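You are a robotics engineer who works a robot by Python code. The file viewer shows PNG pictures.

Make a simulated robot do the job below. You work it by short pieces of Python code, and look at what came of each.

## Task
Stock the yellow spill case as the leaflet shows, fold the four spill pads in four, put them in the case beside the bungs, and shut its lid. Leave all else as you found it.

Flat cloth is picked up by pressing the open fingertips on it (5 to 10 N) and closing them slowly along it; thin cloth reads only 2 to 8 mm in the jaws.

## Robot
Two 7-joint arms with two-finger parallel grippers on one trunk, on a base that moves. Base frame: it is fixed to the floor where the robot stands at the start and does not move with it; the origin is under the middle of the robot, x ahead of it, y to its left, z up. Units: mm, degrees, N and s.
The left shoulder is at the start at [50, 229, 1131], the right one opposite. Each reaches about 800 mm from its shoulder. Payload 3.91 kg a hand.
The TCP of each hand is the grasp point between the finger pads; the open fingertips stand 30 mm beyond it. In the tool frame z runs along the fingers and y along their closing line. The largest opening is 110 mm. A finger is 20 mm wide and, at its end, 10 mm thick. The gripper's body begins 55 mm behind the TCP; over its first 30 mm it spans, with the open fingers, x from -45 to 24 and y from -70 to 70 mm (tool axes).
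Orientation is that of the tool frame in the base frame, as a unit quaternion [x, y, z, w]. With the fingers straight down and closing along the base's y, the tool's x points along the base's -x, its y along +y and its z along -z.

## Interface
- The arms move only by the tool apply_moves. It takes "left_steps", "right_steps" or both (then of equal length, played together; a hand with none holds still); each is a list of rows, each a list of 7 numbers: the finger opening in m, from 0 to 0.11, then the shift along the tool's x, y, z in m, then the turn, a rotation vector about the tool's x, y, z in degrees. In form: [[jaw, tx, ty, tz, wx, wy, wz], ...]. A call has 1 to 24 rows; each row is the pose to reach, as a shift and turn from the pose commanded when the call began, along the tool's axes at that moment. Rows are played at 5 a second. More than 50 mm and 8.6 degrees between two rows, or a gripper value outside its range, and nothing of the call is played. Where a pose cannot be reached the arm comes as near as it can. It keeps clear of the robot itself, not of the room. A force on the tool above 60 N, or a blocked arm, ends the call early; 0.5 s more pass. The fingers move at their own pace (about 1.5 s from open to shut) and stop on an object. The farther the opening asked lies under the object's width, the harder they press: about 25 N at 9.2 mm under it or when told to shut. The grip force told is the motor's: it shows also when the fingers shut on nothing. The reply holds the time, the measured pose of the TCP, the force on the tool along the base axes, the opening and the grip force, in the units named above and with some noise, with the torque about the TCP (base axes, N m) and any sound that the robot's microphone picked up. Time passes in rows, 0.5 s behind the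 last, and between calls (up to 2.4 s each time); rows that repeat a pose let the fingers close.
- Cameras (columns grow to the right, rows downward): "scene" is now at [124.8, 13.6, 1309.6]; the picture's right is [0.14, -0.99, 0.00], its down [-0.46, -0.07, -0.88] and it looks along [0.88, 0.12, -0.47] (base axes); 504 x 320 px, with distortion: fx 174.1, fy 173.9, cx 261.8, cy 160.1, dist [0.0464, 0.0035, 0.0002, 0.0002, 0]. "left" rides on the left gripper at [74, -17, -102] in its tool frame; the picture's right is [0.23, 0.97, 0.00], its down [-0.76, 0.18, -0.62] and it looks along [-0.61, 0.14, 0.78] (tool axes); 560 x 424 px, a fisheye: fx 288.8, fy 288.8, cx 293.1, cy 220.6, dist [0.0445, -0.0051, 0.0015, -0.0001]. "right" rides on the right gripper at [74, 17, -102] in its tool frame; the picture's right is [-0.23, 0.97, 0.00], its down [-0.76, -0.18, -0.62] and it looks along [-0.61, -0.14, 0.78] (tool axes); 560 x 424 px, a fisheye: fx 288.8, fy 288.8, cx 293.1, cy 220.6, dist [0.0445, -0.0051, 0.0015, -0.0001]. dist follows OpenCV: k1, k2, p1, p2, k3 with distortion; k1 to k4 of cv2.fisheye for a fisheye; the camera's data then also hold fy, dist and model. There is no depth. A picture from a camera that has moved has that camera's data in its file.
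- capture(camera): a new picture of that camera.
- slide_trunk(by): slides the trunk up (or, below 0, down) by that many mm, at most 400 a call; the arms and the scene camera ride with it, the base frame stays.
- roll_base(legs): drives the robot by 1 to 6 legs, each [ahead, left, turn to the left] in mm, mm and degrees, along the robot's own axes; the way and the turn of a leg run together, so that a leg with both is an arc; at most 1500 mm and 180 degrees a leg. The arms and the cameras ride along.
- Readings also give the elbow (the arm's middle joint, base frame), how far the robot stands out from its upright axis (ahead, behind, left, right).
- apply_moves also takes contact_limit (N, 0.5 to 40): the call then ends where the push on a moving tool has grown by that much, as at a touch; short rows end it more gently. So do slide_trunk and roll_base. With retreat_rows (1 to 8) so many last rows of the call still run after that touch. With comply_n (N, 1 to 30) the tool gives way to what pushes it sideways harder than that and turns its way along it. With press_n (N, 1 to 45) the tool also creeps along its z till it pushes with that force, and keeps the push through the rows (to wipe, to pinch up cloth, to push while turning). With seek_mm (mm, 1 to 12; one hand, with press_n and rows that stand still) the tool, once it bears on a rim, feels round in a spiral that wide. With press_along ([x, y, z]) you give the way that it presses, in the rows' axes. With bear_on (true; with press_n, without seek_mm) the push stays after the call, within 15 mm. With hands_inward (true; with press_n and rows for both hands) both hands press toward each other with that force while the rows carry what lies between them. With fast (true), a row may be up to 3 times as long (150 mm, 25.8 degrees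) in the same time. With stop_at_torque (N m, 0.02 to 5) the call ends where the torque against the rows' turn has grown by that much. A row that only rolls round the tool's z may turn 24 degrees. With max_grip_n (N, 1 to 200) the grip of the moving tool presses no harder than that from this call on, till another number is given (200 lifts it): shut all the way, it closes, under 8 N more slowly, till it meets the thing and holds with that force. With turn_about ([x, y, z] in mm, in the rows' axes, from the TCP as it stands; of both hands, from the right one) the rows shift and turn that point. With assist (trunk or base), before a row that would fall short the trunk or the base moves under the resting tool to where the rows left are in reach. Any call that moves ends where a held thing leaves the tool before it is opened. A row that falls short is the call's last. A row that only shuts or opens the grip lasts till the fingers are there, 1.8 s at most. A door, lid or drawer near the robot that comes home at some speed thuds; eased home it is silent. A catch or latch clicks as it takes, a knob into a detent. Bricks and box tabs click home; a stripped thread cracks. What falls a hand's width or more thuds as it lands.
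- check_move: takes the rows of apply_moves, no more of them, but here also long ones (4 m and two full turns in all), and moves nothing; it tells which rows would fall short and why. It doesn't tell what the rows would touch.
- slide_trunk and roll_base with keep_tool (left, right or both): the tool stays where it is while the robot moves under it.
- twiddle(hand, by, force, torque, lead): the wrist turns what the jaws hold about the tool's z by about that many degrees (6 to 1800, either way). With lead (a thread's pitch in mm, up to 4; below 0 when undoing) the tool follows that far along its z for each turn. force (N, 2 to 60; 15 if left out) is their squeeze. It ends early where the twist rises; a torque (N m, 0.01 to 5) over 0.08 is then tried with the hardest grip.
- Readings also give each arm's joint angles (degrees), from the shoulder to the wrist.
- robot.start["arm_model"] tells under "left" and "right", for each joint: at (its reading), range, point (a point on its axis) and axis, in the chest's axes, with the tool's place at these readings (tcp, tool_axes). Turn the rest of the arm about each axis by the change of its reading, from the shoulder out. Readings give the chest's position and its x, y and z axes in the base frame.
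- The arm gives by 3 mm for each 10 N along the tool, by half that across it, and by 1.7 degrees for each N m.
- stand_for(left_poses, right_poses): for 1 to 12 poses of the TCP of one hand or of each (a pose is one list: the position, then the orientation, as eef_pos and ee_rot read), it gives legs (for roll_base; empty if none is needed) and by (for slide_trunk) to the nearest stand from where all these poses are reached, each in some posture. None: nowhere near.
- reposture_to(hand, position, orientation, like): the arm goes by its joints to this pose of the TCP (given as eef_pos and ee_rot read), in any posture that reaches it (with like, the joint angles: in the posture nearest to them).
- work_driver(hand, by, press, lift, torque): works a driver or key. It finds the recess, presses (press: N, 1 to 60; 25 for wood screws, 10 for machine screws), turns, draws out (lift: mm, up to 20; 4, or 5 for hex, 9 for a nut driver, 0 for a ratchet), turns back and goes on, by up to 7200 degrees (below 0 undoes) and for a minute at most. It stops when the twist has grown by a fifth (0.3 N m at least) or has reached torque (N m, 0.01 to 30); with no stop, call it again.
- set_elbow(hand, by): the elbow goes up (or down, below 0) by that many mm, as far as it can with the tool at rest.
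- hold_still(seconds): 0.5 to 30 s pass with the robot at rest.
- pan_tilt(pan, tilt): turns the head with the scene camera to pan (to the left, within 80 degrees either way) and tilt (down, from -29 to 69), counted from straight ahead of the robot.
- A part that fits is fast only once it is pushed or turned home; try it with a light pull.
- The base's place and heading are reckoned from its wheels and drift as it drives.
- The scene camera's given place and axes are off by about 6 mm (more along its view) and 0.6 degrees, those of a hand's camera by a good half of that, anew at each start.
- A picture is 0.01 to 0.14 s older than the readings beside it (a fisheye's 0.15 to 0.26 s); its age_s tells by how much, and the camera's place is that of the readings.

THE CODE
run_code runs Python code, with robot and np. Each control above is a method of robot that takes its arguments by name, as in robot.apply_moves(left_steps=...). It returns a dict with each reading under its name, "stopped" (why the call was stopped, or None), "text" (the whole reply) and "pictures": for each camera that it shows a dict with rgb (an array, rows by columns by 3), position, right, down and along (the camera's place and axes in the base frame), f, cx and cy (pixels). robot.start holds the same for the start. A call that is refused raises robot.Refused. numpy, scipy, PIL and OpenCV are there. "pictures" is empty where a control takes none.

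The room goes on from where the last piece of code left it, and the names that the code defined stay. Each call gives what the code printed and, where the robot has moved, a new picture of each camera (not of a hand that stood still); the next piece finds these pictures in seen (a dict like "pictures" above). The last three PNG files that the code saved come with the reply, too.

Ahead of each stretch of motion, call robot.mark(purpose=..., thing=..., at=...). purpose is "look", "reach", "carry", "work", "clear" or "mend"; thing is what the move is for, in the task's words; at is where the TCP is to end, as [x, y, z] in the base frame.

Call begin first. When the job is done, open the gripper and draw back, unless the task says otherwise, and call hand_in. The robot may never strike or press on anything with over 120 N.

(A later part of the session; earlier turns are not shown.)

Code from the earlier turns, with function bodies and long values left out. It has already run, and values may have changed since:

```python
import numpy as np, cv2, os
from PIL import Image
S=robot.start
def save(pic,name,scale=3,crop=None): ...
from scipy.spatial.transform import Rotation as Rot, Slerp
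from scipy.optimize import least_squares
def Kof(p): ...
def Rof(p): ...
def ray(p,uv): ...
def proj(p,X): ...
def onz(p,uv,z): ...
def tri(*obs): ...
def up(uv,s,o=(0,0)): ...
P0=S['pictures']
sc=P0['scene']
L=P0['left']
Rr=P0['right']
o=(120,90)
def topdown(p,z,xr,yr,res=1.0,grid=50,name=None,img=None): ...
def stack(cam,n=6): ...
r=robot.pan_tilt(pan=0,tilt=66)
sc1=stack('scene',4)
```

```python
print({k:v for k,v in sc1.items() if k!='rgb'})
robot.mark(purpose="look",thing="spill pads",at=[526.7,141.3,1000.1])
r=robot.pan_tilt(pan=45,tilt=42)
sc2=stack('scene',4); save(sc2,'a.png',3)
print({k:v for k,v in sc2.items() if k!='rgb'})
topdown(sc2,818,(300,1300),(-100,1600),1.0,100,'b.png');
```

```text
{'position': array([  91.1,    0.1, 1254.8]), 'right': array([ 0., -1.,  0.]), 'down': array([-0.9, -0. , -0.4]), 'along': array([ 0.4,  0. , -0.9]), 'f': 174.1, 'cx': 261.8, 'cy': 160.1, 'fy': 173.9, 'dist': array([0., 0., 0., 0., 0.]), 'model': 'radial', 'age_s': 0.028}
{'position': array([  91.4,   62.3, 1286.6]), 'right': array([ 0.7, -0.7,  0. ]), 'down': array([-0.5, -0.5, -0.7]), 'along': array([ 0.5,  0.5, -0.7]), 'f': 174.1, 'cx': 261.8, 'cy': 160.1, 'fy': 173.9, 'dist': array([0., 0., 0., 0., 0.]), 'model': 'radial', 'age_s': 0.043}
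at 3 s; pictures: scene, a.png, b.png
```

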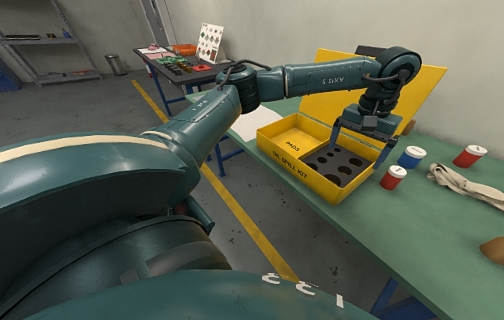

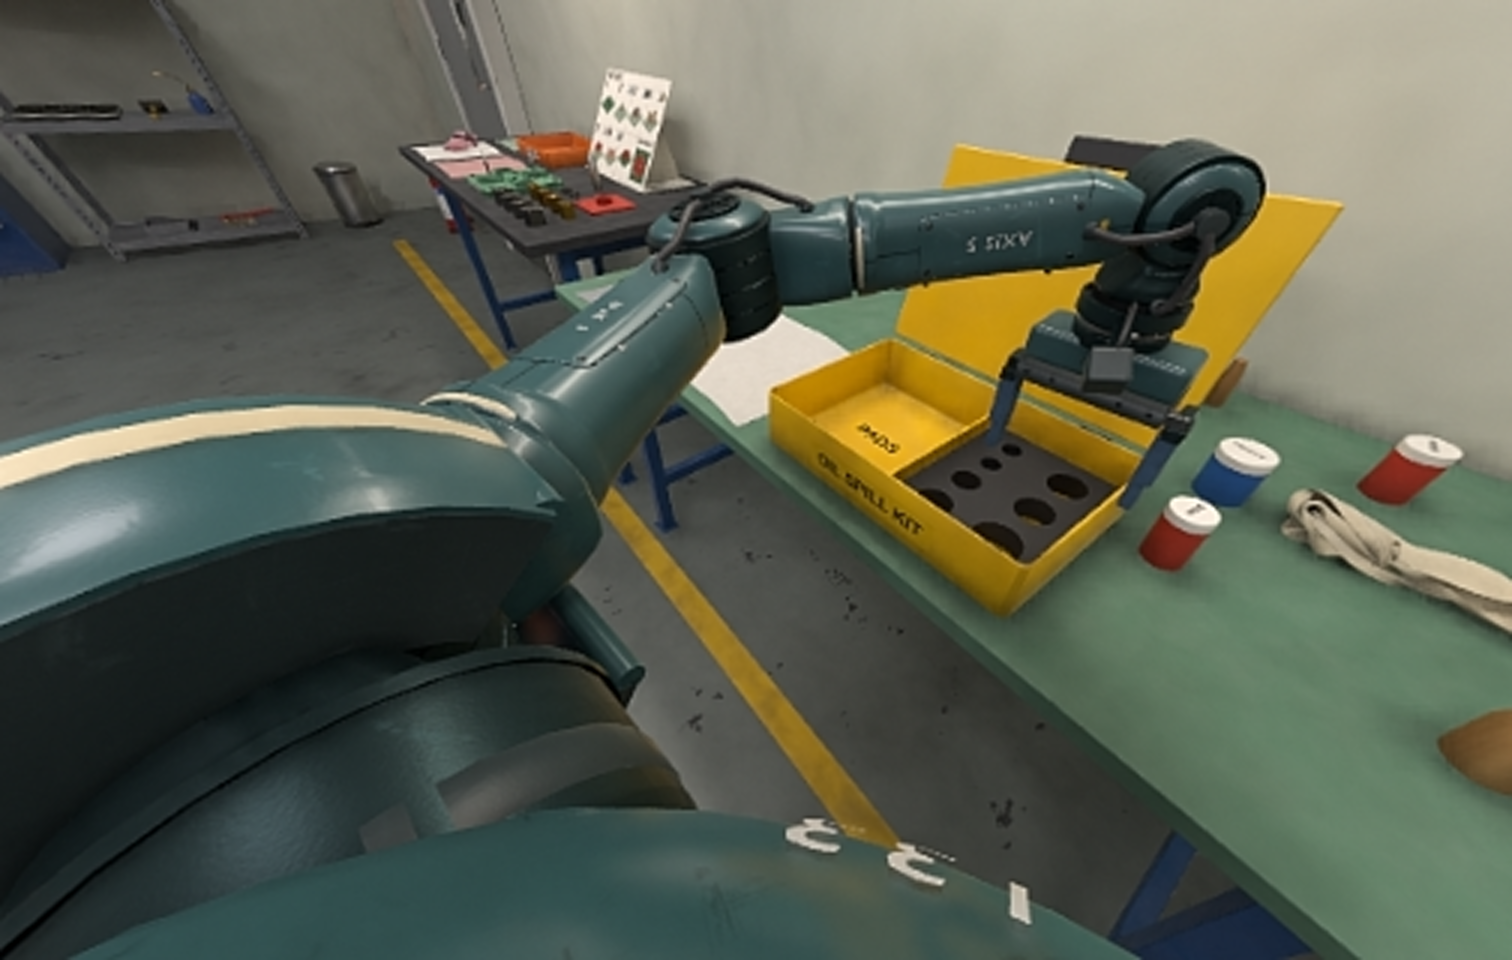

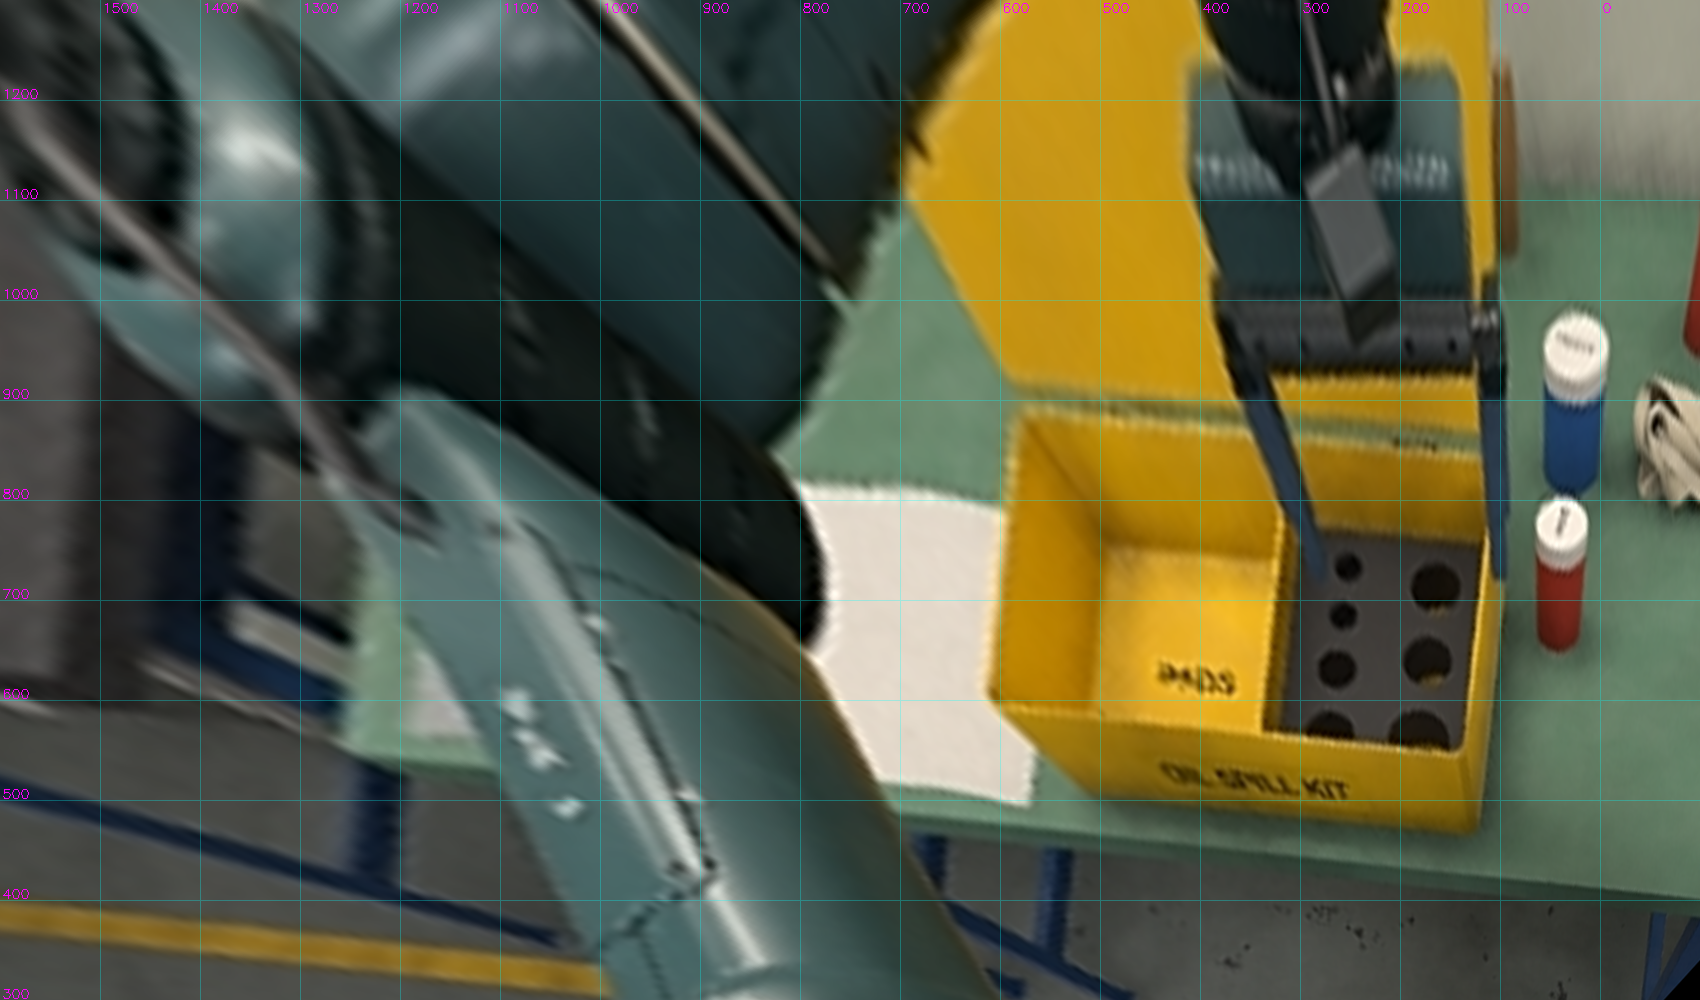

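```python
print('green leg foot',onz(Rr,up((935,150),3),0),'wood leg foot',onz(Rr,up((722,175),3),0),'green back leg',onz(Rr,up((968,505),3),0),'wood back',onz(Rr,up((785,525),3),0))
print('left leg foot',onz(sc,up((287,858),3),0),onz(sc,up((180,828),3),0), onz(sc2,up((666,525),3),0))
print('wood corner',tri((sc1,up((1284,372),3)),(Rr,up((408,150),3))))
print('table corner',tri((sc1,up((1009,386),3)),(Rr,up((945,45),3))))
print('lid TR',tri((sc,up((803,351),3)),(sc2,up((1343,205),3))))
print('lid TL',tri((sc,up((529,333),3)),(sc2,up((957,145),3))))
def Rtool(yaw=0,tilt=0,roll=0):
    # yaw: heading of the hand (0: camera on the robot's side), tilt: fingers lean away from the camera side
    R0=np.array([[-1,0,0],[0,1,0],[0,0,-1.]])
    return Rot.from_euler('z',yaw,degrees=True)*Rot.from_euler('y',-tilt,degrees=True)*Rot.from_euler('x',roll,degrees=True)*Rot.from_matrix(R0)
def pose(p,R): return [float(v) for v in p]+[float(v) for v in R.as_quat()]
for nm,p in [('small',(1050,90,885)),('b2',(1010,-247,885)),('redB',(965,-105,890))]:
    for tilt in (0,20,35,50):
        try:
            r=robot.stand_for(right_poses=[pose(p,Rtool(0,tilt))]); print(nm,tilt,r['text'])
        except Exception as e: print(nm,tilt,e)
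```

```text
green leg foot [ 497.7 -215.2    0. ] wood leg foot [ 462.  -491.3    0. ] green back leg [1025.4 -271.6    0. ] wood back [ 995.6 -557.2    0. ]
left leg foot [ 660.  1204.2    0. ] [ 694.7 1502.4    0. ] [ 658.8 1203.4    0. ]
wood corner (array([ 362.1, -425. ,  872.4]), [2.7, 4.3])
table corner (array([ 386.4, -225.2,  815.1]), [2.3, 5.6])
lid TR (array([ 808.2,   88.8, 1140.5]), [0.0, 0.0])
lid TL (array([ 841.3,  490.8, 1142.3]), [0.0, 0.0])
small 0 legs: None
by: None
small 20 legs: [[225.0, 225.0, 0.0], [0.0, 0.0, 60.0]]
by: 0.0
small 35 legs: [[225.0, 225.0, 0.0], [0.0, 0.0, 60.0]]
by: -100.0
small 50 legs: [[225.0, 225.0, 0.0], [0.0, 0.0, 60.0]]
by: 0.0
b2 0 legs: None
by: None
b2 20 legs: [[225.0, 0.0, 0.0], [0.0, 0.0, 60.0]]
by: -200.0
b2 35 legs: [[225.0, 0.0, 0.0], [0.0, 0.0, 60.0]]
by: -200.0
b2 50 legs: [[150.0, -150.0, 0.0], [0.0, 0.0, 60.0]]
by: -100.0
redB 0 legs: [[225.0, 0.0, 0.0], [0.0, 0.0, 60.0]]
by: -200.0
redB 20 legs: [[225.0, 0.0, 0.0], [0.0, 0.0, 60.0]]
by: -200.0
redB 35 legs: [[225.0, 150.0, 0.0], [0.0, 0.0, 30.0]]
by: 0.0
redB 50 legs: [[225.0, 75.0, 0.0], [0.0, 0.0, 15.0]]
by: -100.0
at 3 s; pictures: scene
```

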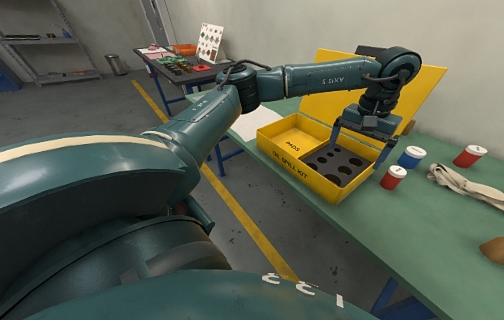

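```python
import time
def sf(p,R,hand='right'):
    t=time.time()
    r=robot.stand_for(**{hand+'_poses':[pose(p,R)]}); print(p,hand,r['text'].replace('\n',' '),round(time.time()-t,1))
sf((-1300,0,900),Rtool(180,0))
sf((1000,800,900),Rtool(0,0))
sf((1050,800,900),Rtool(0,0))
sf((1100,800,900),Rtool(0,0))
sf((1000,100,900),Rtool(0,0))
sf((1030,100,900),Rtool(0,0))
print([a for a in dir(robot) if not a.startswith('_')])
```

```text
(-1300, 0, 900) right legs: [[-900.0, 75.0, 0.0]] by: 0.0 0.1
(1000, 800, 900) right legs: [[300.0, 900.0, 0.0], [0.0, 0.0, 60.0]] by: 0.0 0.1
(1050, 800, 900) right legs: [[300.0, 900.0, 0.0], [0.0, 0.0, 60.0]] by: 0.0 0.1
(1100, 800, 900) right legs: [[300.0, 900.0, 0.0], [0.0, 0.0, 60.0]] by: 0.0 0.1
(1000, 100, 900) right legs: [[225.0, 225.0, 0.0], [0.0, 0.0, 60.0]] by: 0.0 0.2
(1030, 100, 900) right legs: [[225.0, 75.0, 0.0], [0.0, 0.0, 90.0]] by: 0.0 0.1
['Refused', 'start']
at 3 s; pictures: scene
```

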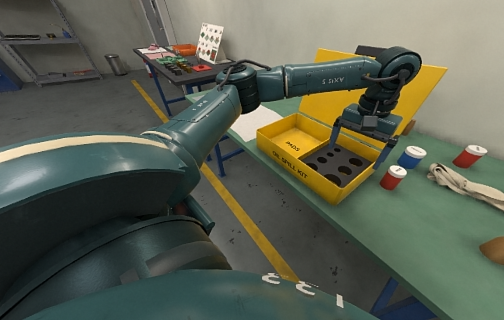

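```python
Ls=stack('left',6); Rs=stack('right',6)
topdown(Ls,860,(440,760),(70,400),0.33,50,'a.png')
print('leaflet foot',onz(Rr,up((1660,775),3),818),onz(Rr,up((1575,792),3),818))
print('wall',onz(Rr,up((900,540),3),0))
AM=S['arm_model']
def fk(hand,q):
    m=AM[hand]; R=np.eye(3); t=np.zeros(3); pts=[]
    for i in range(7):
        p=np.array(m['point'][i]); a=np.array(m['axis'][i]); a=a/np.linalg.norm(a)
        pts.append(R@p+t)
        Ri=Rot.from_rotvec(a*np.radians(q[i]-m['at'][i])).as_matrix()
        t=R@(p-Ri@p)+t; R=R@Ri
    return R@np.array(m['tcp'])+t, R@np.array(m['tool_axes']).T, np.array(pts)
def chestT(bx,by,h,z=1131.): return np.array([bx,by,z]),Rot.from_euler('z',h,degrees=True).as_matrix()
def ik(hand,p,R,q0,ch):
    c,Rc=ch; pl=Rc.T@(np.array(p,float)-c); Rl=Rc.T@R.as_matrix()
    rg=np.array(AM[hand]['range']); q0=np.clip(np.array(q0,float),rg[:,0]+2.1,rg[:,1]-2.1)
    def f(q):
        a,b,_=fk(hand,q)
        return np.r_[a-pl,200*Rot.from_matrix(b@Rl.T).as_rotvec(),0.01*(q-q0)]
    s=least_squares(f,q0,bounds=(rg[:,0]+2,rg[:,1]-2))
    e=f(s.x); pts=fk(hand,s.x)[2]@Rc.T+c
    return s.x,round(np.linalg.norm(e[:3]),1),round(np.degrees(np.linalg.norm(e[3:6])/200),1),pts
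qR=np.array(S['right_joint angles']); qL=np.array(S['left_joint angles'])
for B in [(215,10,45),(215,10,55)]:
  ch=chestT(*B); print(B)
  for nm,p,yaw,tilt in [('small',(1050,90,880),15,25),('b2',(1010,-247,880),-10,20),('b3',(880,-230,880),0,0),('redB',(965,-105,890),0,0),('blue',(830,30,890),0,0),('redA',(670,40,890),0,0),('big',(612,-195,890),0,0),('h1',(518,165,900),0,0),('h1',(518,165,900),45,0),('h4',(683,232,900),15,25),('h4',(683,232,900),45,25),('hl1',(525,250,900),45,0)]:
    q,ep,er,pts=ik('right',p,Rtool(yaw,tilt),qR,ch); print(nm,yaw,tilt,q,ep,er,'elbow',pts[3])
```

```text
leaflet foot [935.9 283.5 818. ] [924.3 183.3 818. ]
wall [1063.5 -387.6    0. ]
(215, 10, 45)
small 15 25 [  88.5   42.  -112.3   33.7  -81.1   53.  -155.8] 0.0 0.0 elbow [ 720.7  -82.  1116.9]
b2 -10 20 [ 103.7   84.9 -121.8   58.6  -89.8   57.7 -148.8] 0.0 0.0 elbow [ 661.8 -301.7 1131.3]
b3 0 0 [ 108.2   99.5 -115.6   82.5  -91.9   82.  -151.2] 0.0 0.0 elbow [ 610.1 -355.4 1112.4]
redB 0 0 [ 100.4   70.1 -118.    57.   -76.9   76.8 -150.5] 0.0 0.0 elbow [ 700.3 -232.4 1143.9]
blue 0 0 [ 105.3   69.6 -118.8   93.9  -85.6   75.3 -112.5] 0.0 0.0 elbow [ 700.2 -230.8 1154.6]
redA 0 0 [ 105.7   73.9 -118.4  127.5  -94.7   76.9  -81.9] 0.0 0.0 elbow [ 691.4 -251.7 1149.8]
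big 0 0 [ 106.9  138.4 -110.6  142.  -102.7   95.  -129.5] 8.6 2.3 elbow [ 420.7 -419.  1060.4]
h1 0 0 [  99.7   35.7 -108.8  128.   -91.8   74.9  -43.7] 0.0 0.0 elbow [ 713.3  -49.7 1168.9]
h1 45 0 [ 100.1   35.6 -109.2  128.   -91.7   74.5  -88.7] 0.0 0.0 elbow [ 713.   -49.3 1170.6]
h4 15 25 [  97.3   36.9 -109.9  109.5 -114.4   79.8  -72.7] 0.0 0.0 elbow [ 715.7  -55.3 1157.3]
h4 45 25 [  96.8   45.1 -109.4  113.8 -116.7   67.  -103.4] 0.0 0.0 elbow [ 721.7  -98.6 1151.8]
hl1 45 0 [  99.8   23.2 -108.5  109.3  -86.1   73.4  -96. ] 0.0 0.0 elbow [ 690.9   13.8 1174.5]
(215, 10, 55)
small 15 25 [  94.4   62.8 -117.5   51.4  -86.8   51.1 -147.8] 0.0 0.0 elbow [ 741.  -104.4 1134. ]
b2 -10 20 [ 107.2  102.9 -115.5   62.4  -98.8   62.7 -151.7] 0.0 0.0 elbow [ 655.2 -294.4 1107.5]
b3 0 0 [ 104.2  116.1 -106.9   85.   -95.8   85.4 -155. ] 0.0 0.0 elbow [ 600.8 -338.4 1096.2]
redB 0 0 [ 108.1   88.9 -119.1   64.7  -85.    80.3 -149.7] 0.0 0.0 elbow [ 699.5 -237.2 1129.1]
blue 0 0 [ 108.8   88.7 -118.4  101.5  -91.5   80.5 -112.2] 0.0 0.0 elbow [ 699.9 -236.5 1129.9]
redA 0 0 [ 107.8   93.6 -119.2  134.7  -98.8   82.7  -83. ] 0.0 0.0 elbow [ 686.4 -257.4 1121.2]
big 0 0 [  12.2  145.   -90.2  142.   -66.8   13.4 -148.4] 9.2 2.3 elbow [ 561.1 -233.6 1368. ]
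h1 0 0 [ 100.1   48.6 -110.5  136.5  -94.8   76.3  -37.7] 0.0 0.0 elbow [ 736.   -29.  1162.6]
h1 45 0 [ 101.1   48.4 -111.6  136.5  -94.5   75.6  -82.7] 0.0 0.0 elbow [ 735.5  -28.2 1166.2]
h4 15 25 [  98.8   51.7 -112.1  118.9 -116.7   82.4  -68.5] 0.0 0.0 elbow [ 739.   -45.1 1155.2]
h4 45 25 [  99.1   60.3 -112.7  122.9 -119.8   69.1  -99.8] 0.0 0.0 elbow [ 741.1  -91.5 1150.2]
hl1 45 0 [ 100.9   36.3 -110.3  118.6  -88.7   73.7  -89.4] 0.0 0.0 elbow [ 716.9   34.1 1173.7]
at 3 s; pictures: a.png
```

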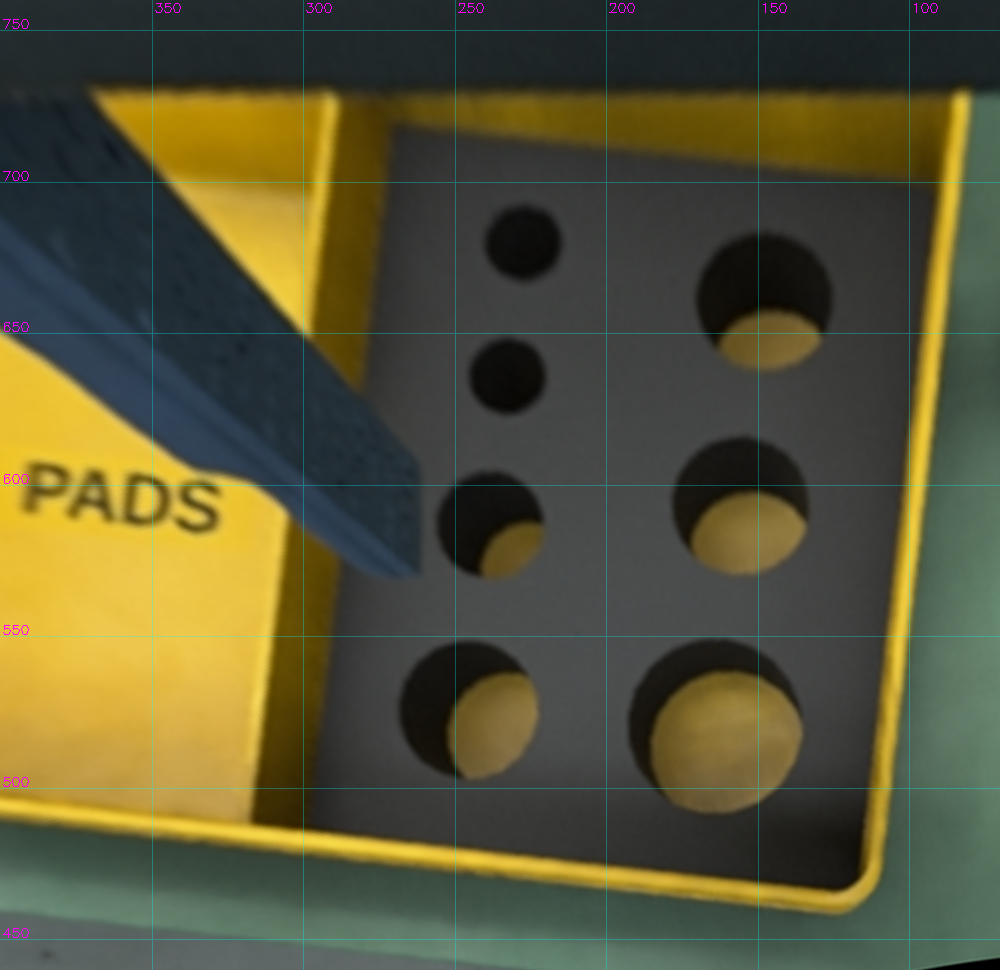

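```python
ST={'r':None}
def upd(r):
    if 'left_eef_pos' in r: ST['r']=r
    return r
ST['r']=S
def cur(h):
    r=ST['r']; return np.array(r[h+'_eef_pos'],float),Rot.from_quat(r[h+'_ee_rot']),r[h+'_width']
def ypr(R):
    M=R.as_matrix()@np.diag([-1,1,-1.]); e=Rot.from_matrix(M).as_euler('ZYX',degrees=True); return np.array([e[0],-e[1],e[2]])
def brief(r,hands=('left','right')):
    print('t',r['t'],'stopped:',r['stopped'],'base',r['robot x, y, heading'],'chest z',r['chest position'][2])
    for h in hands:
        print(' ',h,r[h+'_eef_pos'],'ypr',ypr(Rot.from_quat(r[h+'_ee_rot'])),'w',r[h+'_width'],'grip',r[h+'_finger_force'],'F',r[h+'_contact_force'],'T',r[h+'_torque'],'\n    q',r[h+'_joint angles'],'elb',r[h+'_elbow'])
    std=('t:','left_','right_','trunk travel','robot x','stands out','chest ','head pan')
    for l in r['text'].split('\n'):
        if not l.startswith(std): print('  >>',l)
def densify(wps,blend):
    # wps: list of (p,R,jaw); corners rounded by blend mm
    P=[np.array(w[0],float) for w in wps]; n=len(P)
    S_=[];X=[]
    def lin(s):
        i=min(int(s),n-2); return P[i]+(P[i+1]-P[i])*(s-i)
    cuts={}
    for i in range(1,n-1):
        a=np.linalg.norm(P[i]-P[i-1]);b=np.linalg.norm(P[i+1]-P[i]); bl=blend[i-1] if hasattr(blend,'__len__') else blend
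        d=min(bl,a/2,b/2)
        if d>0.5: cuts[i]=(d/a,d/b)
    ss=np.linspace(0,n-1,100*(n-1)+1)
    for s in ss:
        x=lin(s)
        for i,(a,b) in cuts.items():
            if i-a<s<i+b:
                t=(s-(i-a))/a/2 if s<i else 0.5+(s-i)/b/2
                x=(1-t)**2*lin(i-a)+2*t*(1-t)*P[i]+t*t*lin(i+b)
        X.append(x)
    Rs_=Slerp(np.arange(n),Rot.concatenate([w[1] for w in wps]))(ss)
    J=np.interp(ss,np.arange(n),[w[2] for w in wps])
    return np.array(X),Rs_,J
def plan(h,wps,step=40,ang=7.5,blend=40,n=None,ease=True,start=None):
    p0,R0,w0=start or cur(h); w0=JAW[h]
    full=[(p0,R0,w0)]
    for w in wps:
        full.append((full[-1][0] if w[0] is None else np.array(w[0],float),full[-1][1] if len(w)<2 or w[1] is None else w[1],full[-1][2] if len(w)<3 or w[2] is None else w[2]))
    X,Rs_,J=densify(full,blend)
    c=np.maximum(np.linalg.norm(np.diff(X,axis=0),axis=1)/step,np.degrees((Rs_[:-1].inv()*Rs_[1:]).magnitude())/ang)
    c=np.maximum(c,np.abs(np.diff(J))/30)+1e-9
    C=np.r_[0,np.cumsum(c)]
    if n is None: n=int(np.ceil(C[-1]+(1.0 if ease else 0)))
    n=max(n,1)
    v=np.ones(n)
    if ease and n>=3: v[0]=0.6; v[-1]=0.4
    tt=np.cumsum(v)/v.sum()*C[-1]
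    s=np.interp(tt,C,np.arange(len(C)))
    out=[]
    sl=Slerp(np.arange(len(C)),Rs_)
    for si in s:
        out.append((np.array([np.interp(si,np.arange(len(C)),X[:,k]) for k in range(3)]),sl(min(si,len(C)-1)),float(np.interp(si,np.arange(len(C)),J))))
    return out
def torows(h,poses):
    p0,R0,_=cur(h)
    return [[float(np.clip(j,0,110))/1000]+[float(v) for v in R0.inv().apply(p-p0)/1000]+[float(v) for v in (R0.inv()*R).as_rotvec(degrees=True)] for p,R,j in poses]
JAW={'left':110.,'right':110.}
def play(pl,check=False,quiet=False,**kw):
    n=len(next(iter(pl.values())))
    for i in range(0,n,24):
        args={h+'_steps':torows(h,ps[i:i+24]) for h,ps in pl.items()}
        if check:
            r=robot.check_move(**args); print(n,'rows;',r['text']); return r
        r=upd(robot.apply_moves(**args,**kw))
        for h,ps in pl.items(): JAW[h]=ps[i:i+24][-1][2]
        if r['stopped']: break
    if not quiet: brief(r,tuple(pl.keys()))
    return r
def go(h,wps,step=40,ang=7.5,blend=40,n=None,ease=True,hold=0,check=False,quiet=False,**kw):
    ps=plan(h,wps,step,ang,blend,n,ease); ps+= [ps[-1]]*hold
    return play({h:ps},check,quiet,**kw)
def go2(wl,wr,step=40,ang=7.5,blend=40,n=None,ease=True,hold=0,check=False,quiet=False,**kw):
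    if n is None: n=max(len(plan('left',wl,step,ang,blend,None,ease)),len(plan('right',wr,step,ang,blend,None,ease)))
    a=plan('left',wl,step,ang,blend,n,ease); b=plan('right',wr,step,ang,blend,n,ease)
    return play({'left':a+[a[-1]]*hold,'right':b+[b[-1]]*hold},check,quiet,**kw)
def mark(purpose,thing,at): robot.mark(purpose=purpose,thing=thing,at=[float(v) for v in at])
def arcleg(tx,ty,th):
    bx,by,h=ST['r']['robot x, y, heading']; d=Rot.from_euler('z',-h,degrees=True).apply([tx-bx,ty-by,0])[:2]; a=np.radians(th-h)
    if abs(a)<1e-4: return [float(d[0]),float(d[1]),0.]
    V=np.array([[np.sin(a),-(1-np.cos(a))],[1-np.cos(a),np.sin(a)]])/a
    v=np.linalg.solve(V,d); return [float(v[0]),float(v[1]),float(th-h)]
for B in [(220,60,45),(220,60,38),(222,90,40)]:
  ch=chestT(*B); print(B)
  for nm,p,yaw,tilt in [('view',(880,-30,1030),45,40),('small',(1050,90,880),10,30),('b2',(1010,-247,880),-10,25),('b3',(880,-230,880),-5,0),('big',(612,-195,890),0,0),('h1',(518,165,900),40,0),('h4',(683,232,900),30,30),('hl2',(587,238,900),30,25)]:
    q,ep,er,pts=ik('right',p,Rtool(yaw,tilt),qR,ch); print(nm,yaw,tilt,q,ep,er,'elbow',pts[3])
```

```text
(220, 60, 45)
view 45 40 [  69.9  107.6  -66.8  111.9  -90.1   52.  -170. ] 3.8 2.3 elbow [ 581.7 -328.1 1164.5]
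small 10 30 [  93.3   54.2 -117.4   53.   -93.3   47.1 -138.8] 0.0 0.0 elbow [ 726.3  -98.5 1133.2]
b2 -10 25 [ 105.9   92.2 -121.6   61.1  -94.8   53.4 -151.6] 0.0 0.0 elbow [ 642.4 -280.5 1122.4]
b3 -5 0 [ 107.4  104.2 -113.    79.5  -93.1   83.3 -153.6] 0.0 0.0 elbow [ 595.4 -319.9 1106.1]
big 0 0 [  82.4  145.  -101.5  141.6  -98.7   75.3 -138. ] 0.0 0.0 elbow [ 383.9 -374.2 1159.3]
h1 40 0 [  99.8   43.2 -110.   138.1  -95.1   75.9  -80.8] 0.0 0.0 elbow [ 724.9  -39.9 1165.1]
h4 30 30 [  95.1   50.3 -109.7  124.9 -127.3   77.1  -82.6] 0.0 0.0 elbow [ 727.6  -76.5 1143.4]
hl2 30 25 [  93.8   38.1 -107.1  131.2 -121.2   85.8  -67.9] 0.0 0.0 elbow [ 722.7  -10.5 1142.4]
(220, 60, 38)
view 45 40 [  37.8   96.9  -34.1  107.7  -90.4   52.5 -170. ] 2.1 1.3 elbow [ 588.3 -335.1 1162.1]
small 10 30 [  89.7   39.9 -114.7   40.7  -88.    47.8 -145.3] 0.0 0.0 elbow [ 710.8  -82.  1121.4]
b2 -10 25 [ 100.1   79.2 -121.3   57.   -88.8   50.8 -150.7] 0.0 0.0 elbow [ 645.5 -280.6 1133.9]
b3 -5 0 [ 108.    91.5 -118.9   76.6  -87.9   79.4 -152. ] 0.0 0.0 elbow [ 600.7 -327.  1124.7]
big 0 0 [ 100.7  134.2 -107.9  140.9 -102.6   89.4 -134. ] 0.0 0.0 elbow [ 389.5 -397.1 1087.4]
h1 40 0 [  99.4   34.9 -108.6  132.3  -93.1   75.1  -85.5] 0.0 0.0 elbow [ 706.9  -55.5 1168.2]
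h4 30 30 [  94.2   40.5 -107.9  118.6 -125.6   75.3  -85.7] 0.0 0.0 elbow [ 710.8  -84.2 1142.9]
hl2 30 25 [  93.6   29.9 -105.9  125.3 -120.1   83.6  -72.1] 0.0 0.0 elbow [ 704.4  -26.8 1143.2]
(222, 90, 40)
view 45 40 [  59.2  103.9  -57.   110.6  -90.1   50.6 -170. ] 6.6 4.1 elbow [ 569.5 -315.5 1170.2]
small 10 30 [  92.    49.5 -116.    49.9  -91.1   46.8 -142.9] 0.0 0.0 elbow [ 716.4  -86.3 1129.7]
b2 -10 25 [ 101.8   84.5 -122.1   55.3  -87.2   50.7 -156.5] 0.0 0.0 elbow [ 641.6 -257.6 1130.2]
b3 -5 0 [ 108.3   97.6 -116.5   75.1  -90.2   81.3 -157. ] 0.0 0.0 elbow [ 591.8 -302.9 1115.3]
big 0 0 [  98.9  143.1 -105.   138.4 -101.9   89.  -143.6] 0.0 0.0 elbow [ 359.1 -357.3 1089.4]
h1 40 0 [  99.5   42.3 -109.7  139.7  -95.7   76.1  -83.2] 0.0 0.0 elbow [ 716.4  -48.5 1164.1]
h4 30 30 [  94.5   48.8 -109.1  125.8 -127.8   76.3  -84.9] 0.0 0.0 elbow [ 716.7  -82.1 1141.6]
hl2 30 25 [  93.1   37.  -106.6  132.9 -122.3   85.6  -69.9] 0.0 0.0 elbow [ 716.   -17.8 1139.5]
at 3 s; pictures: none, as the robot has not moved
```

```python
TH=-6.2
eu=np.array([np.cos(np.radians(TH)),np.sin(np.radians(TH)),0]); ev=np.array([-eu[1],eu[0],0]); ez=np.array([0,0,1.])
def onplane(p,uv,n,X0):
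    d=ray(p,uv); o=p['position']; return o+d*((np.array(X0)-o)@n)/(d@n)
fr=onz(Rr,up((420,520),8,(470,200)),818); print('foot',fr)
for uv in [(450,600),(480,820),(500,920)]:
    print(onplane(Rr,up(uv,8,(470,200)),ev,fr))
tr=onplane(sc,up((845,152),6,(120,90)),ev,fr); tl=onplane(sc,up((432,127),6,(120,90)),eu,tr); print(tr,tl)
CAM={'right':(np.array([74,17,-102.]),np.array([[-0.23,0.97,0],[-0.76,-0.18,-0.62],[-0.61,-0.14,0.78]])),}
for h in ('left','right'):
    p=P0[h]; R=Rot.from_quat(S[h+'_ee_rot']); CAM[h]=(R.inv().apply(p['position']-np.array(S[h+'_eef_pos'])),R.inv().apply(Rof(p)))
def simcam(h,p,R):
    c=dict(P0[h]); c['position']=np.array(p)+R.apply(CAM[h][0]); M=R.apply(CAM[h][1]); c['right'],c['down'],c['along']=M; return c
def drawpoly(im,c,pts,col=(255,0,0),closed=True,s=1):
    pts=np.array(pts,float); Q=[]
    for i in range(len(pts) if closed else len(pts)-1):
        a=pts[i];b=pts[(i+1)%len(pts)]; Q+= [a+(b-a)*t for t in np.linspace(0,1,12)]
    uv=(proj(c,np.array(Q))+0.5)*s-0.5; cv2.polylines(im,[np.round(uv*16).astype(np.int32)],False,col,1,cv2.LINE_AA,4)
leaf=[fr,tr,tl,fr+(tl-tr)]; lid=[(742,92,905),(808,89,1140),(850,490,1140),(785,490,905)]
ims=[]
ch=chestT(220,60,40)
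for p,yaw,tilt,roll in [((860,-30,1060),25,45,0),((870,-20,1110),30,40,0),((880,30,1200),30,25,0),((900,120,1210),25,20,0)]:
    R=Rtool(yaw,tilt,roll); c=simcam('right',p,R); im=Rr['rgb'].copy(); drawpoly(im,c,leaf); drawpoly(im,c,lid,(255,255,0)); ims.append(im)
    print(c['position'],ik('right',p,R,qR,ch)[:3])
Image.fromarray(np.vstack([np.hstack(ims[:2]),np.hstack(ims[2:])])).save('a.png')
```

```text
foot [925.  175.4 818. ]
[933.1 174.5 843.2]
[971.6 170.4 896.1]
[985.5 168.8 922.7]
[1085.7  158.  1080.1] [1132.   584.4 1078. ]
[ 739.8  -67.6 1079.1] (array([ 121. ,   98.7, -105.2,  120.2, -113.5,   69.6, -141.1]), np.float64(0.0), np.float64(0.0))
[ 755.4  -66.8 1139.9] (array([ 125.6,   91.2, -101.2,  110.7, -101.5,   78.1, -150.8]), np.float64(0.0), np.float64(0.0))
[ 775.7  -10.9 1260.6] (array([ 133.5,   66.6, -102.9,   85. ,  -87.1,   96.3, -153.5]), np.float64(0.0), np.float64(0.0))
[ 797.7   90.8 1280.1] (array([ 129.1,   46.8, -106.7,   65.1,  -81.9,   95.2, -149.5]), np.float64(0.0), np.float64(0.0))
at 3 s; pictures: a.png
```

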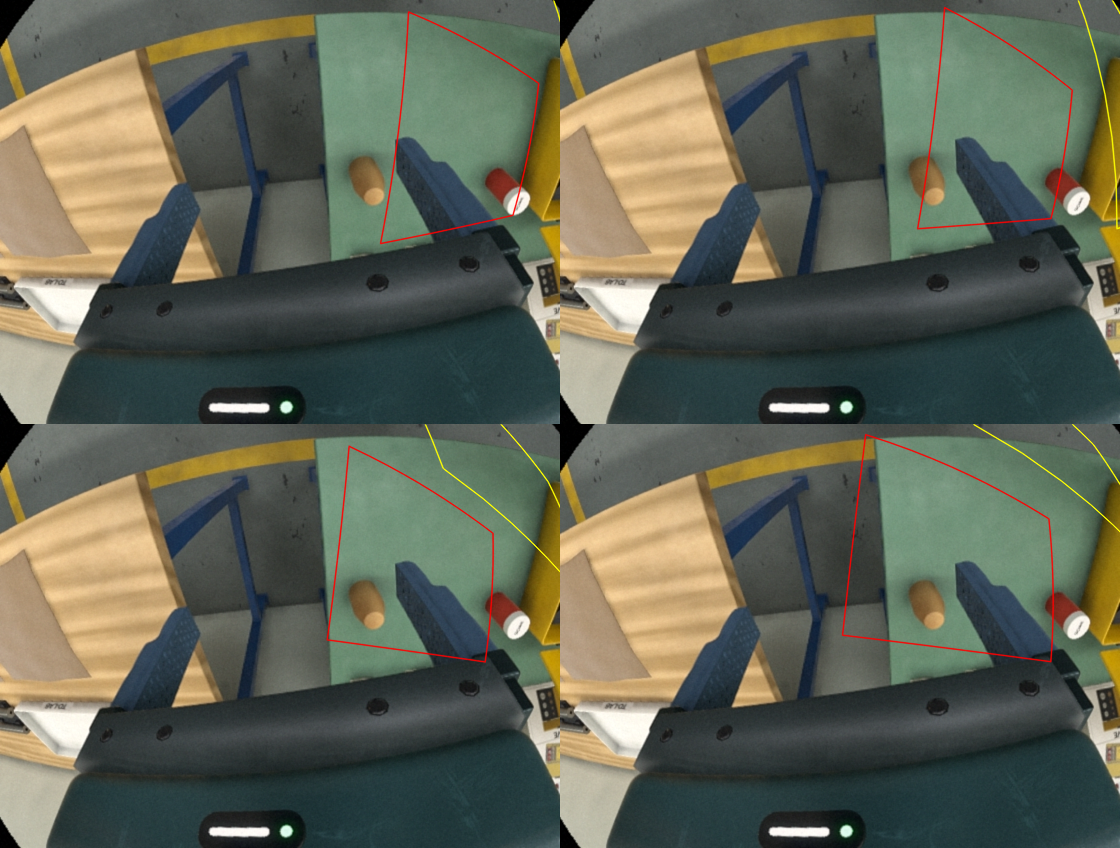

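```python
mark("reach","rear small bung (leaflet read on the way)",(850,-60,1080))
r=go('right',[((405,-497,1080),Rtool(-18,42),46)])
leg=arcleg(212,60,40); print(leg)
r=upd(robot.roll_base(legs=[leg])); brief(r)
r=upd(robot.pan_tilt(pan=-38,tilt=36))
```

```text
t 4.9 stopped: None base [1.2, -2.5, 0.1] chest z 1129.6
  right [405.1, -497.4, 1079.5] ypr [-17.9  42.1  -0. ] w 46.0 grip 0.1 F [-0.2, 0.3, 0.1] T [0.0, 0.03, 0.01] 
    q [128.9, 101.4, -105.3, 120.0, -109.9, 79.4, -144.4] elb [20.0, -537.0, 1099.0]
  >> right joints allow a turn about the tool's z of: [320.0, -20.0]
[223.94958075613337, -13.836465739140168, 39.9]
t 7.4 stopped: None base [219.2, 62.4, 39.6] chest z 1129.7
  left [531.8, 506.9, 999.7] ypr [39.4 -0.5  0.2] w 110.0 grip 0.1 F [-0.1, 0.0, -0.2] T [0.0, -0.01, 0.01] 
    q [93.2, 29.2, -83.9, 80.9, -88.2, 98.5, -128.1] elb [239.0, 552.0, 1148.1]
  right [845.1, -62.8, 1079.7] ypr [21.8 42.  -0.2] w 46.0 grip 0.1 F [-0.5, 0.2, 0.2] T [-0.03, 0.01, 0.0] 
    q [128.9, 101.3, -105.2, 120.0, -109.8, 79.6, -144.3] elb [573.9, -338.1, 1099.1]
at 9 s; pictures: scene, right, left
```

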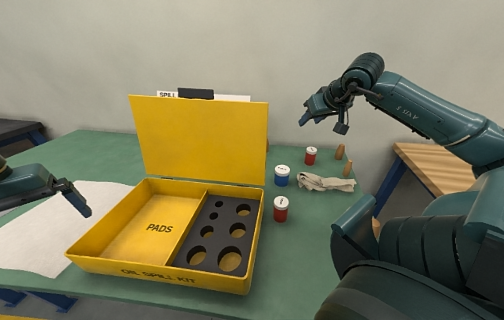

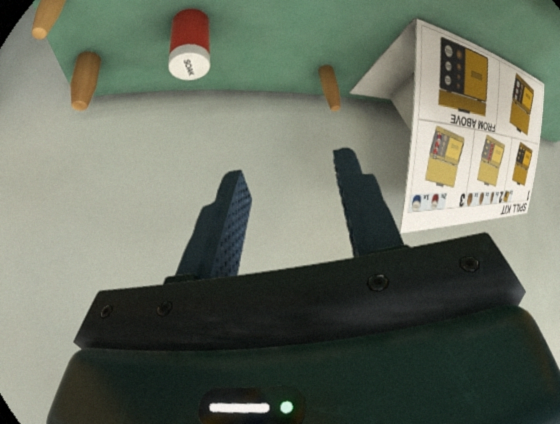

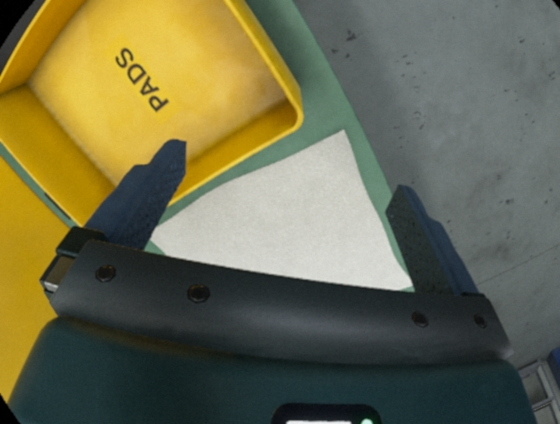

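```python
R1=stack('right',12); sc3=stack('scene',6); L1=stack('left',6)
cs=np.array([(528,213),(402,232),(417,19),(544,84)],float)
def flatten(p,cs,W=1260,H=891,m=30):
    d=ray(p,cs); ax=d.mean(0); ax/=np.linalg.norm(ax); e1=np.cross(ax,[0,0,1]); e1/=np.linalg.norm(e1); e2=np.cross(ax,e1)
    n=np.c_[d@e1/(d@ax),d@e2/(d@ax)]
    Hh=cv2.getPerspectiveTransform(np.float32([(m,m),(W+m,m),(W+m,H+m),(m,H+m)]),np.float32(n))
    X,Y=np.meshgrid(np.arange(W+2*m),np.arange(H+2*m)); q=np.stack([X,Y,np.ones_like(X)],-1)@Hh.T; q=q[...,:2]/q[...,2:]
    D=ax+q[...,:1]*e1+q[...,1:]*e2
    uv=proj(p,p['position']+D*500).astype(np.float32)
    return cv2.remap(p['rgb'],uv[...,0],uv[...,1],cv2.INTER_LANCZOS4)
Image.fromarray(flatten(R1,cs)).save('a.png')
save(R1['rgb'][::-1,::-1],'b.png',6,(0,180,170,415))
save(sc3,'c.png',3)
```

```text
at 9 s; pictures: a.png, b.png, c.png
```

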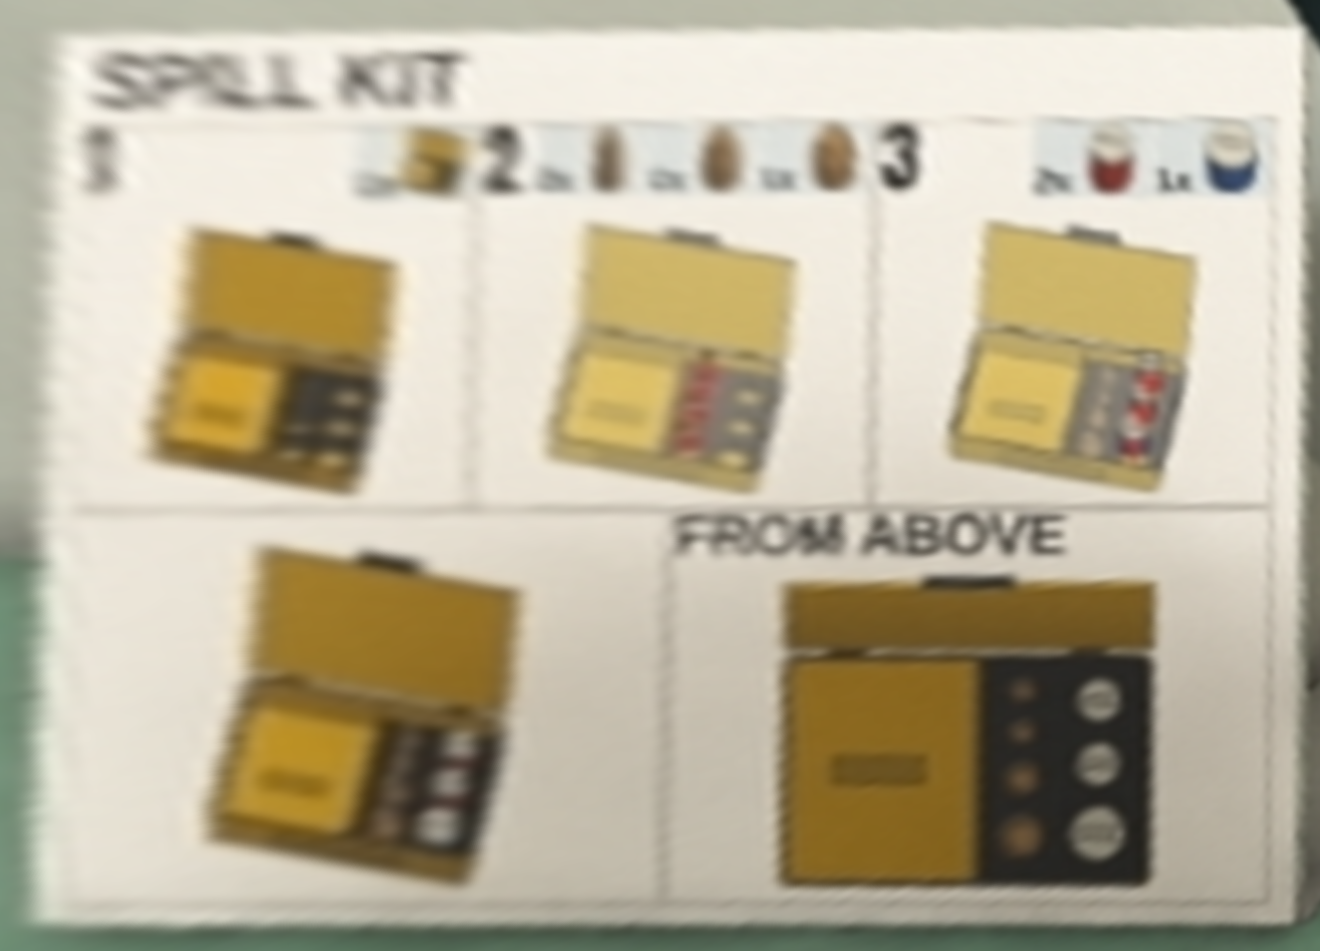

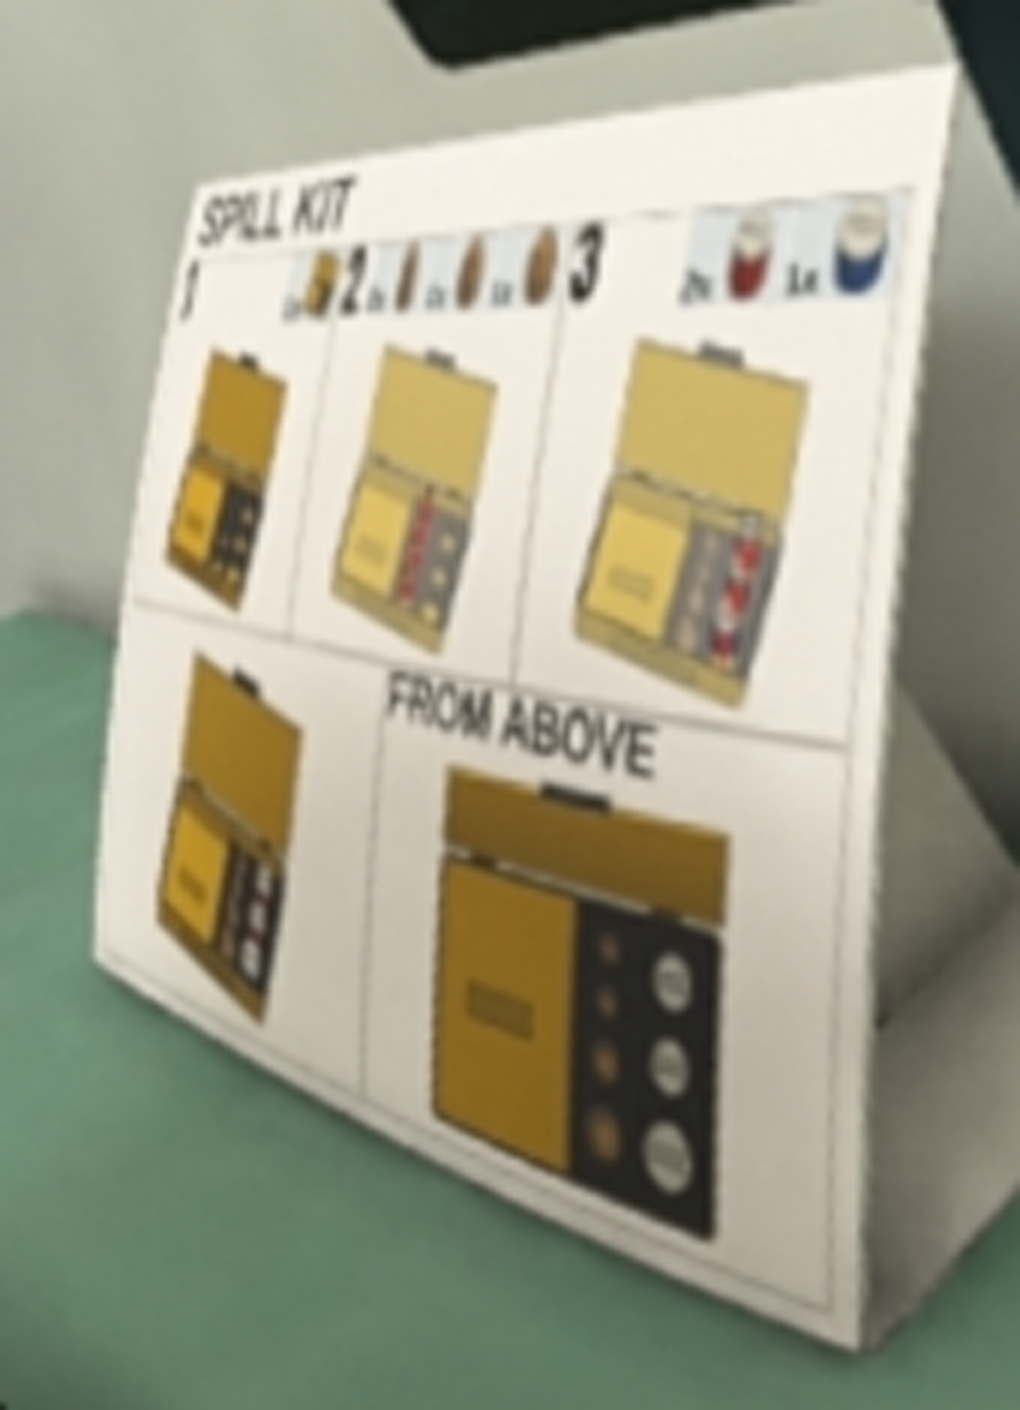

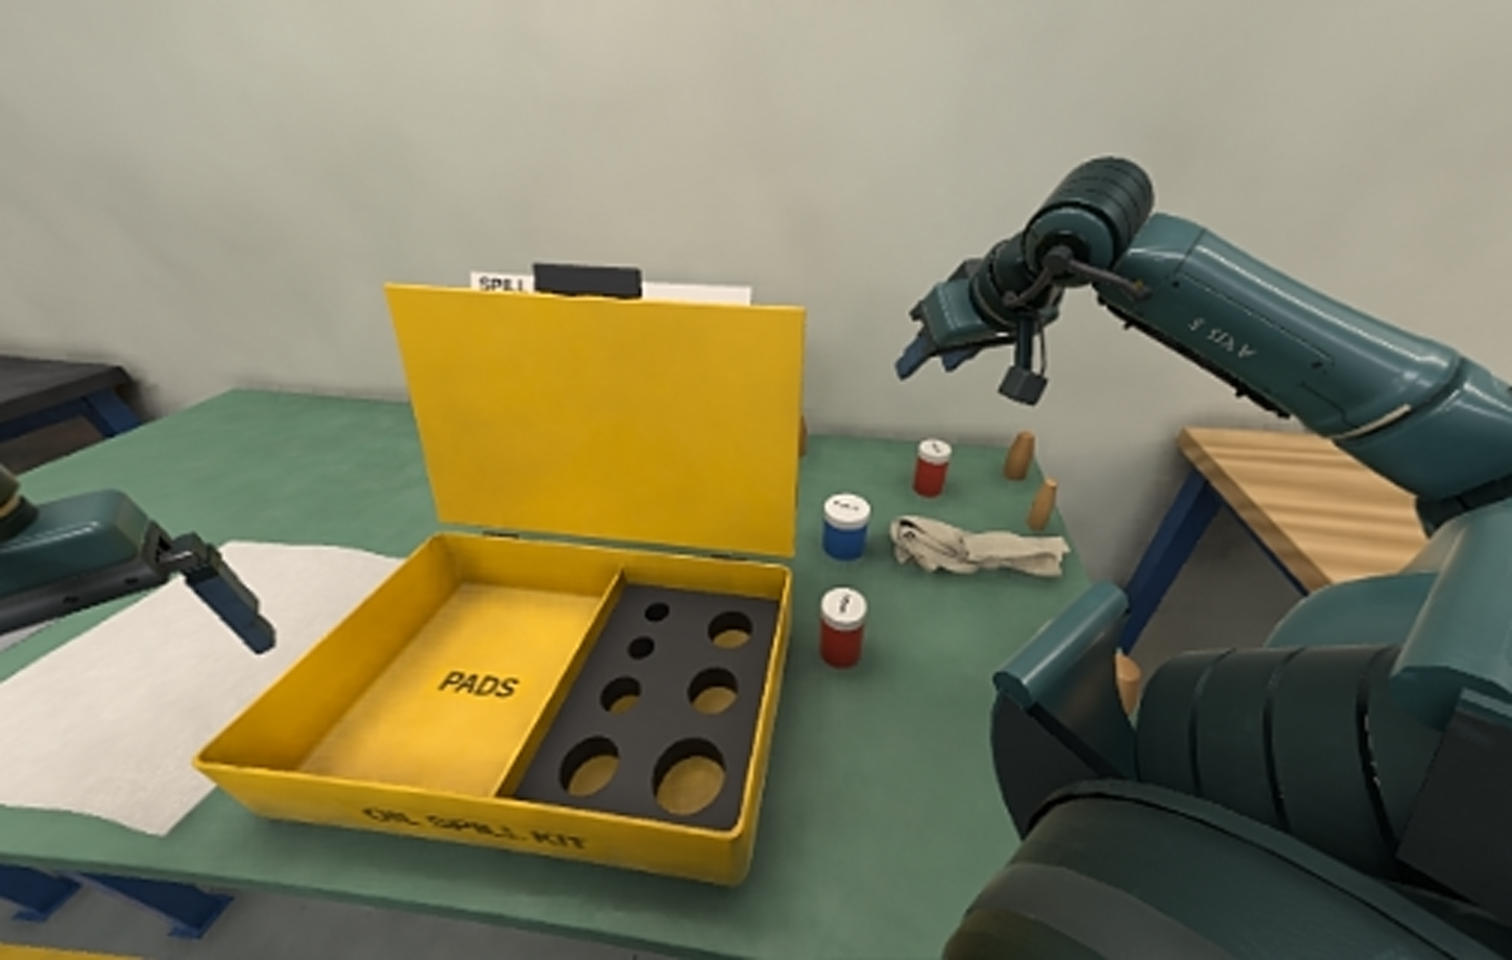

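```python
save(L1,'a.png',5,(130,90,430,310))
save(R1,'b.png',4,(0,0,380,140))
save(sc3,'c.png',8,(250,130,390,250))
```

```text
at 9 s; pictures: a.png, b.png, c.png
```

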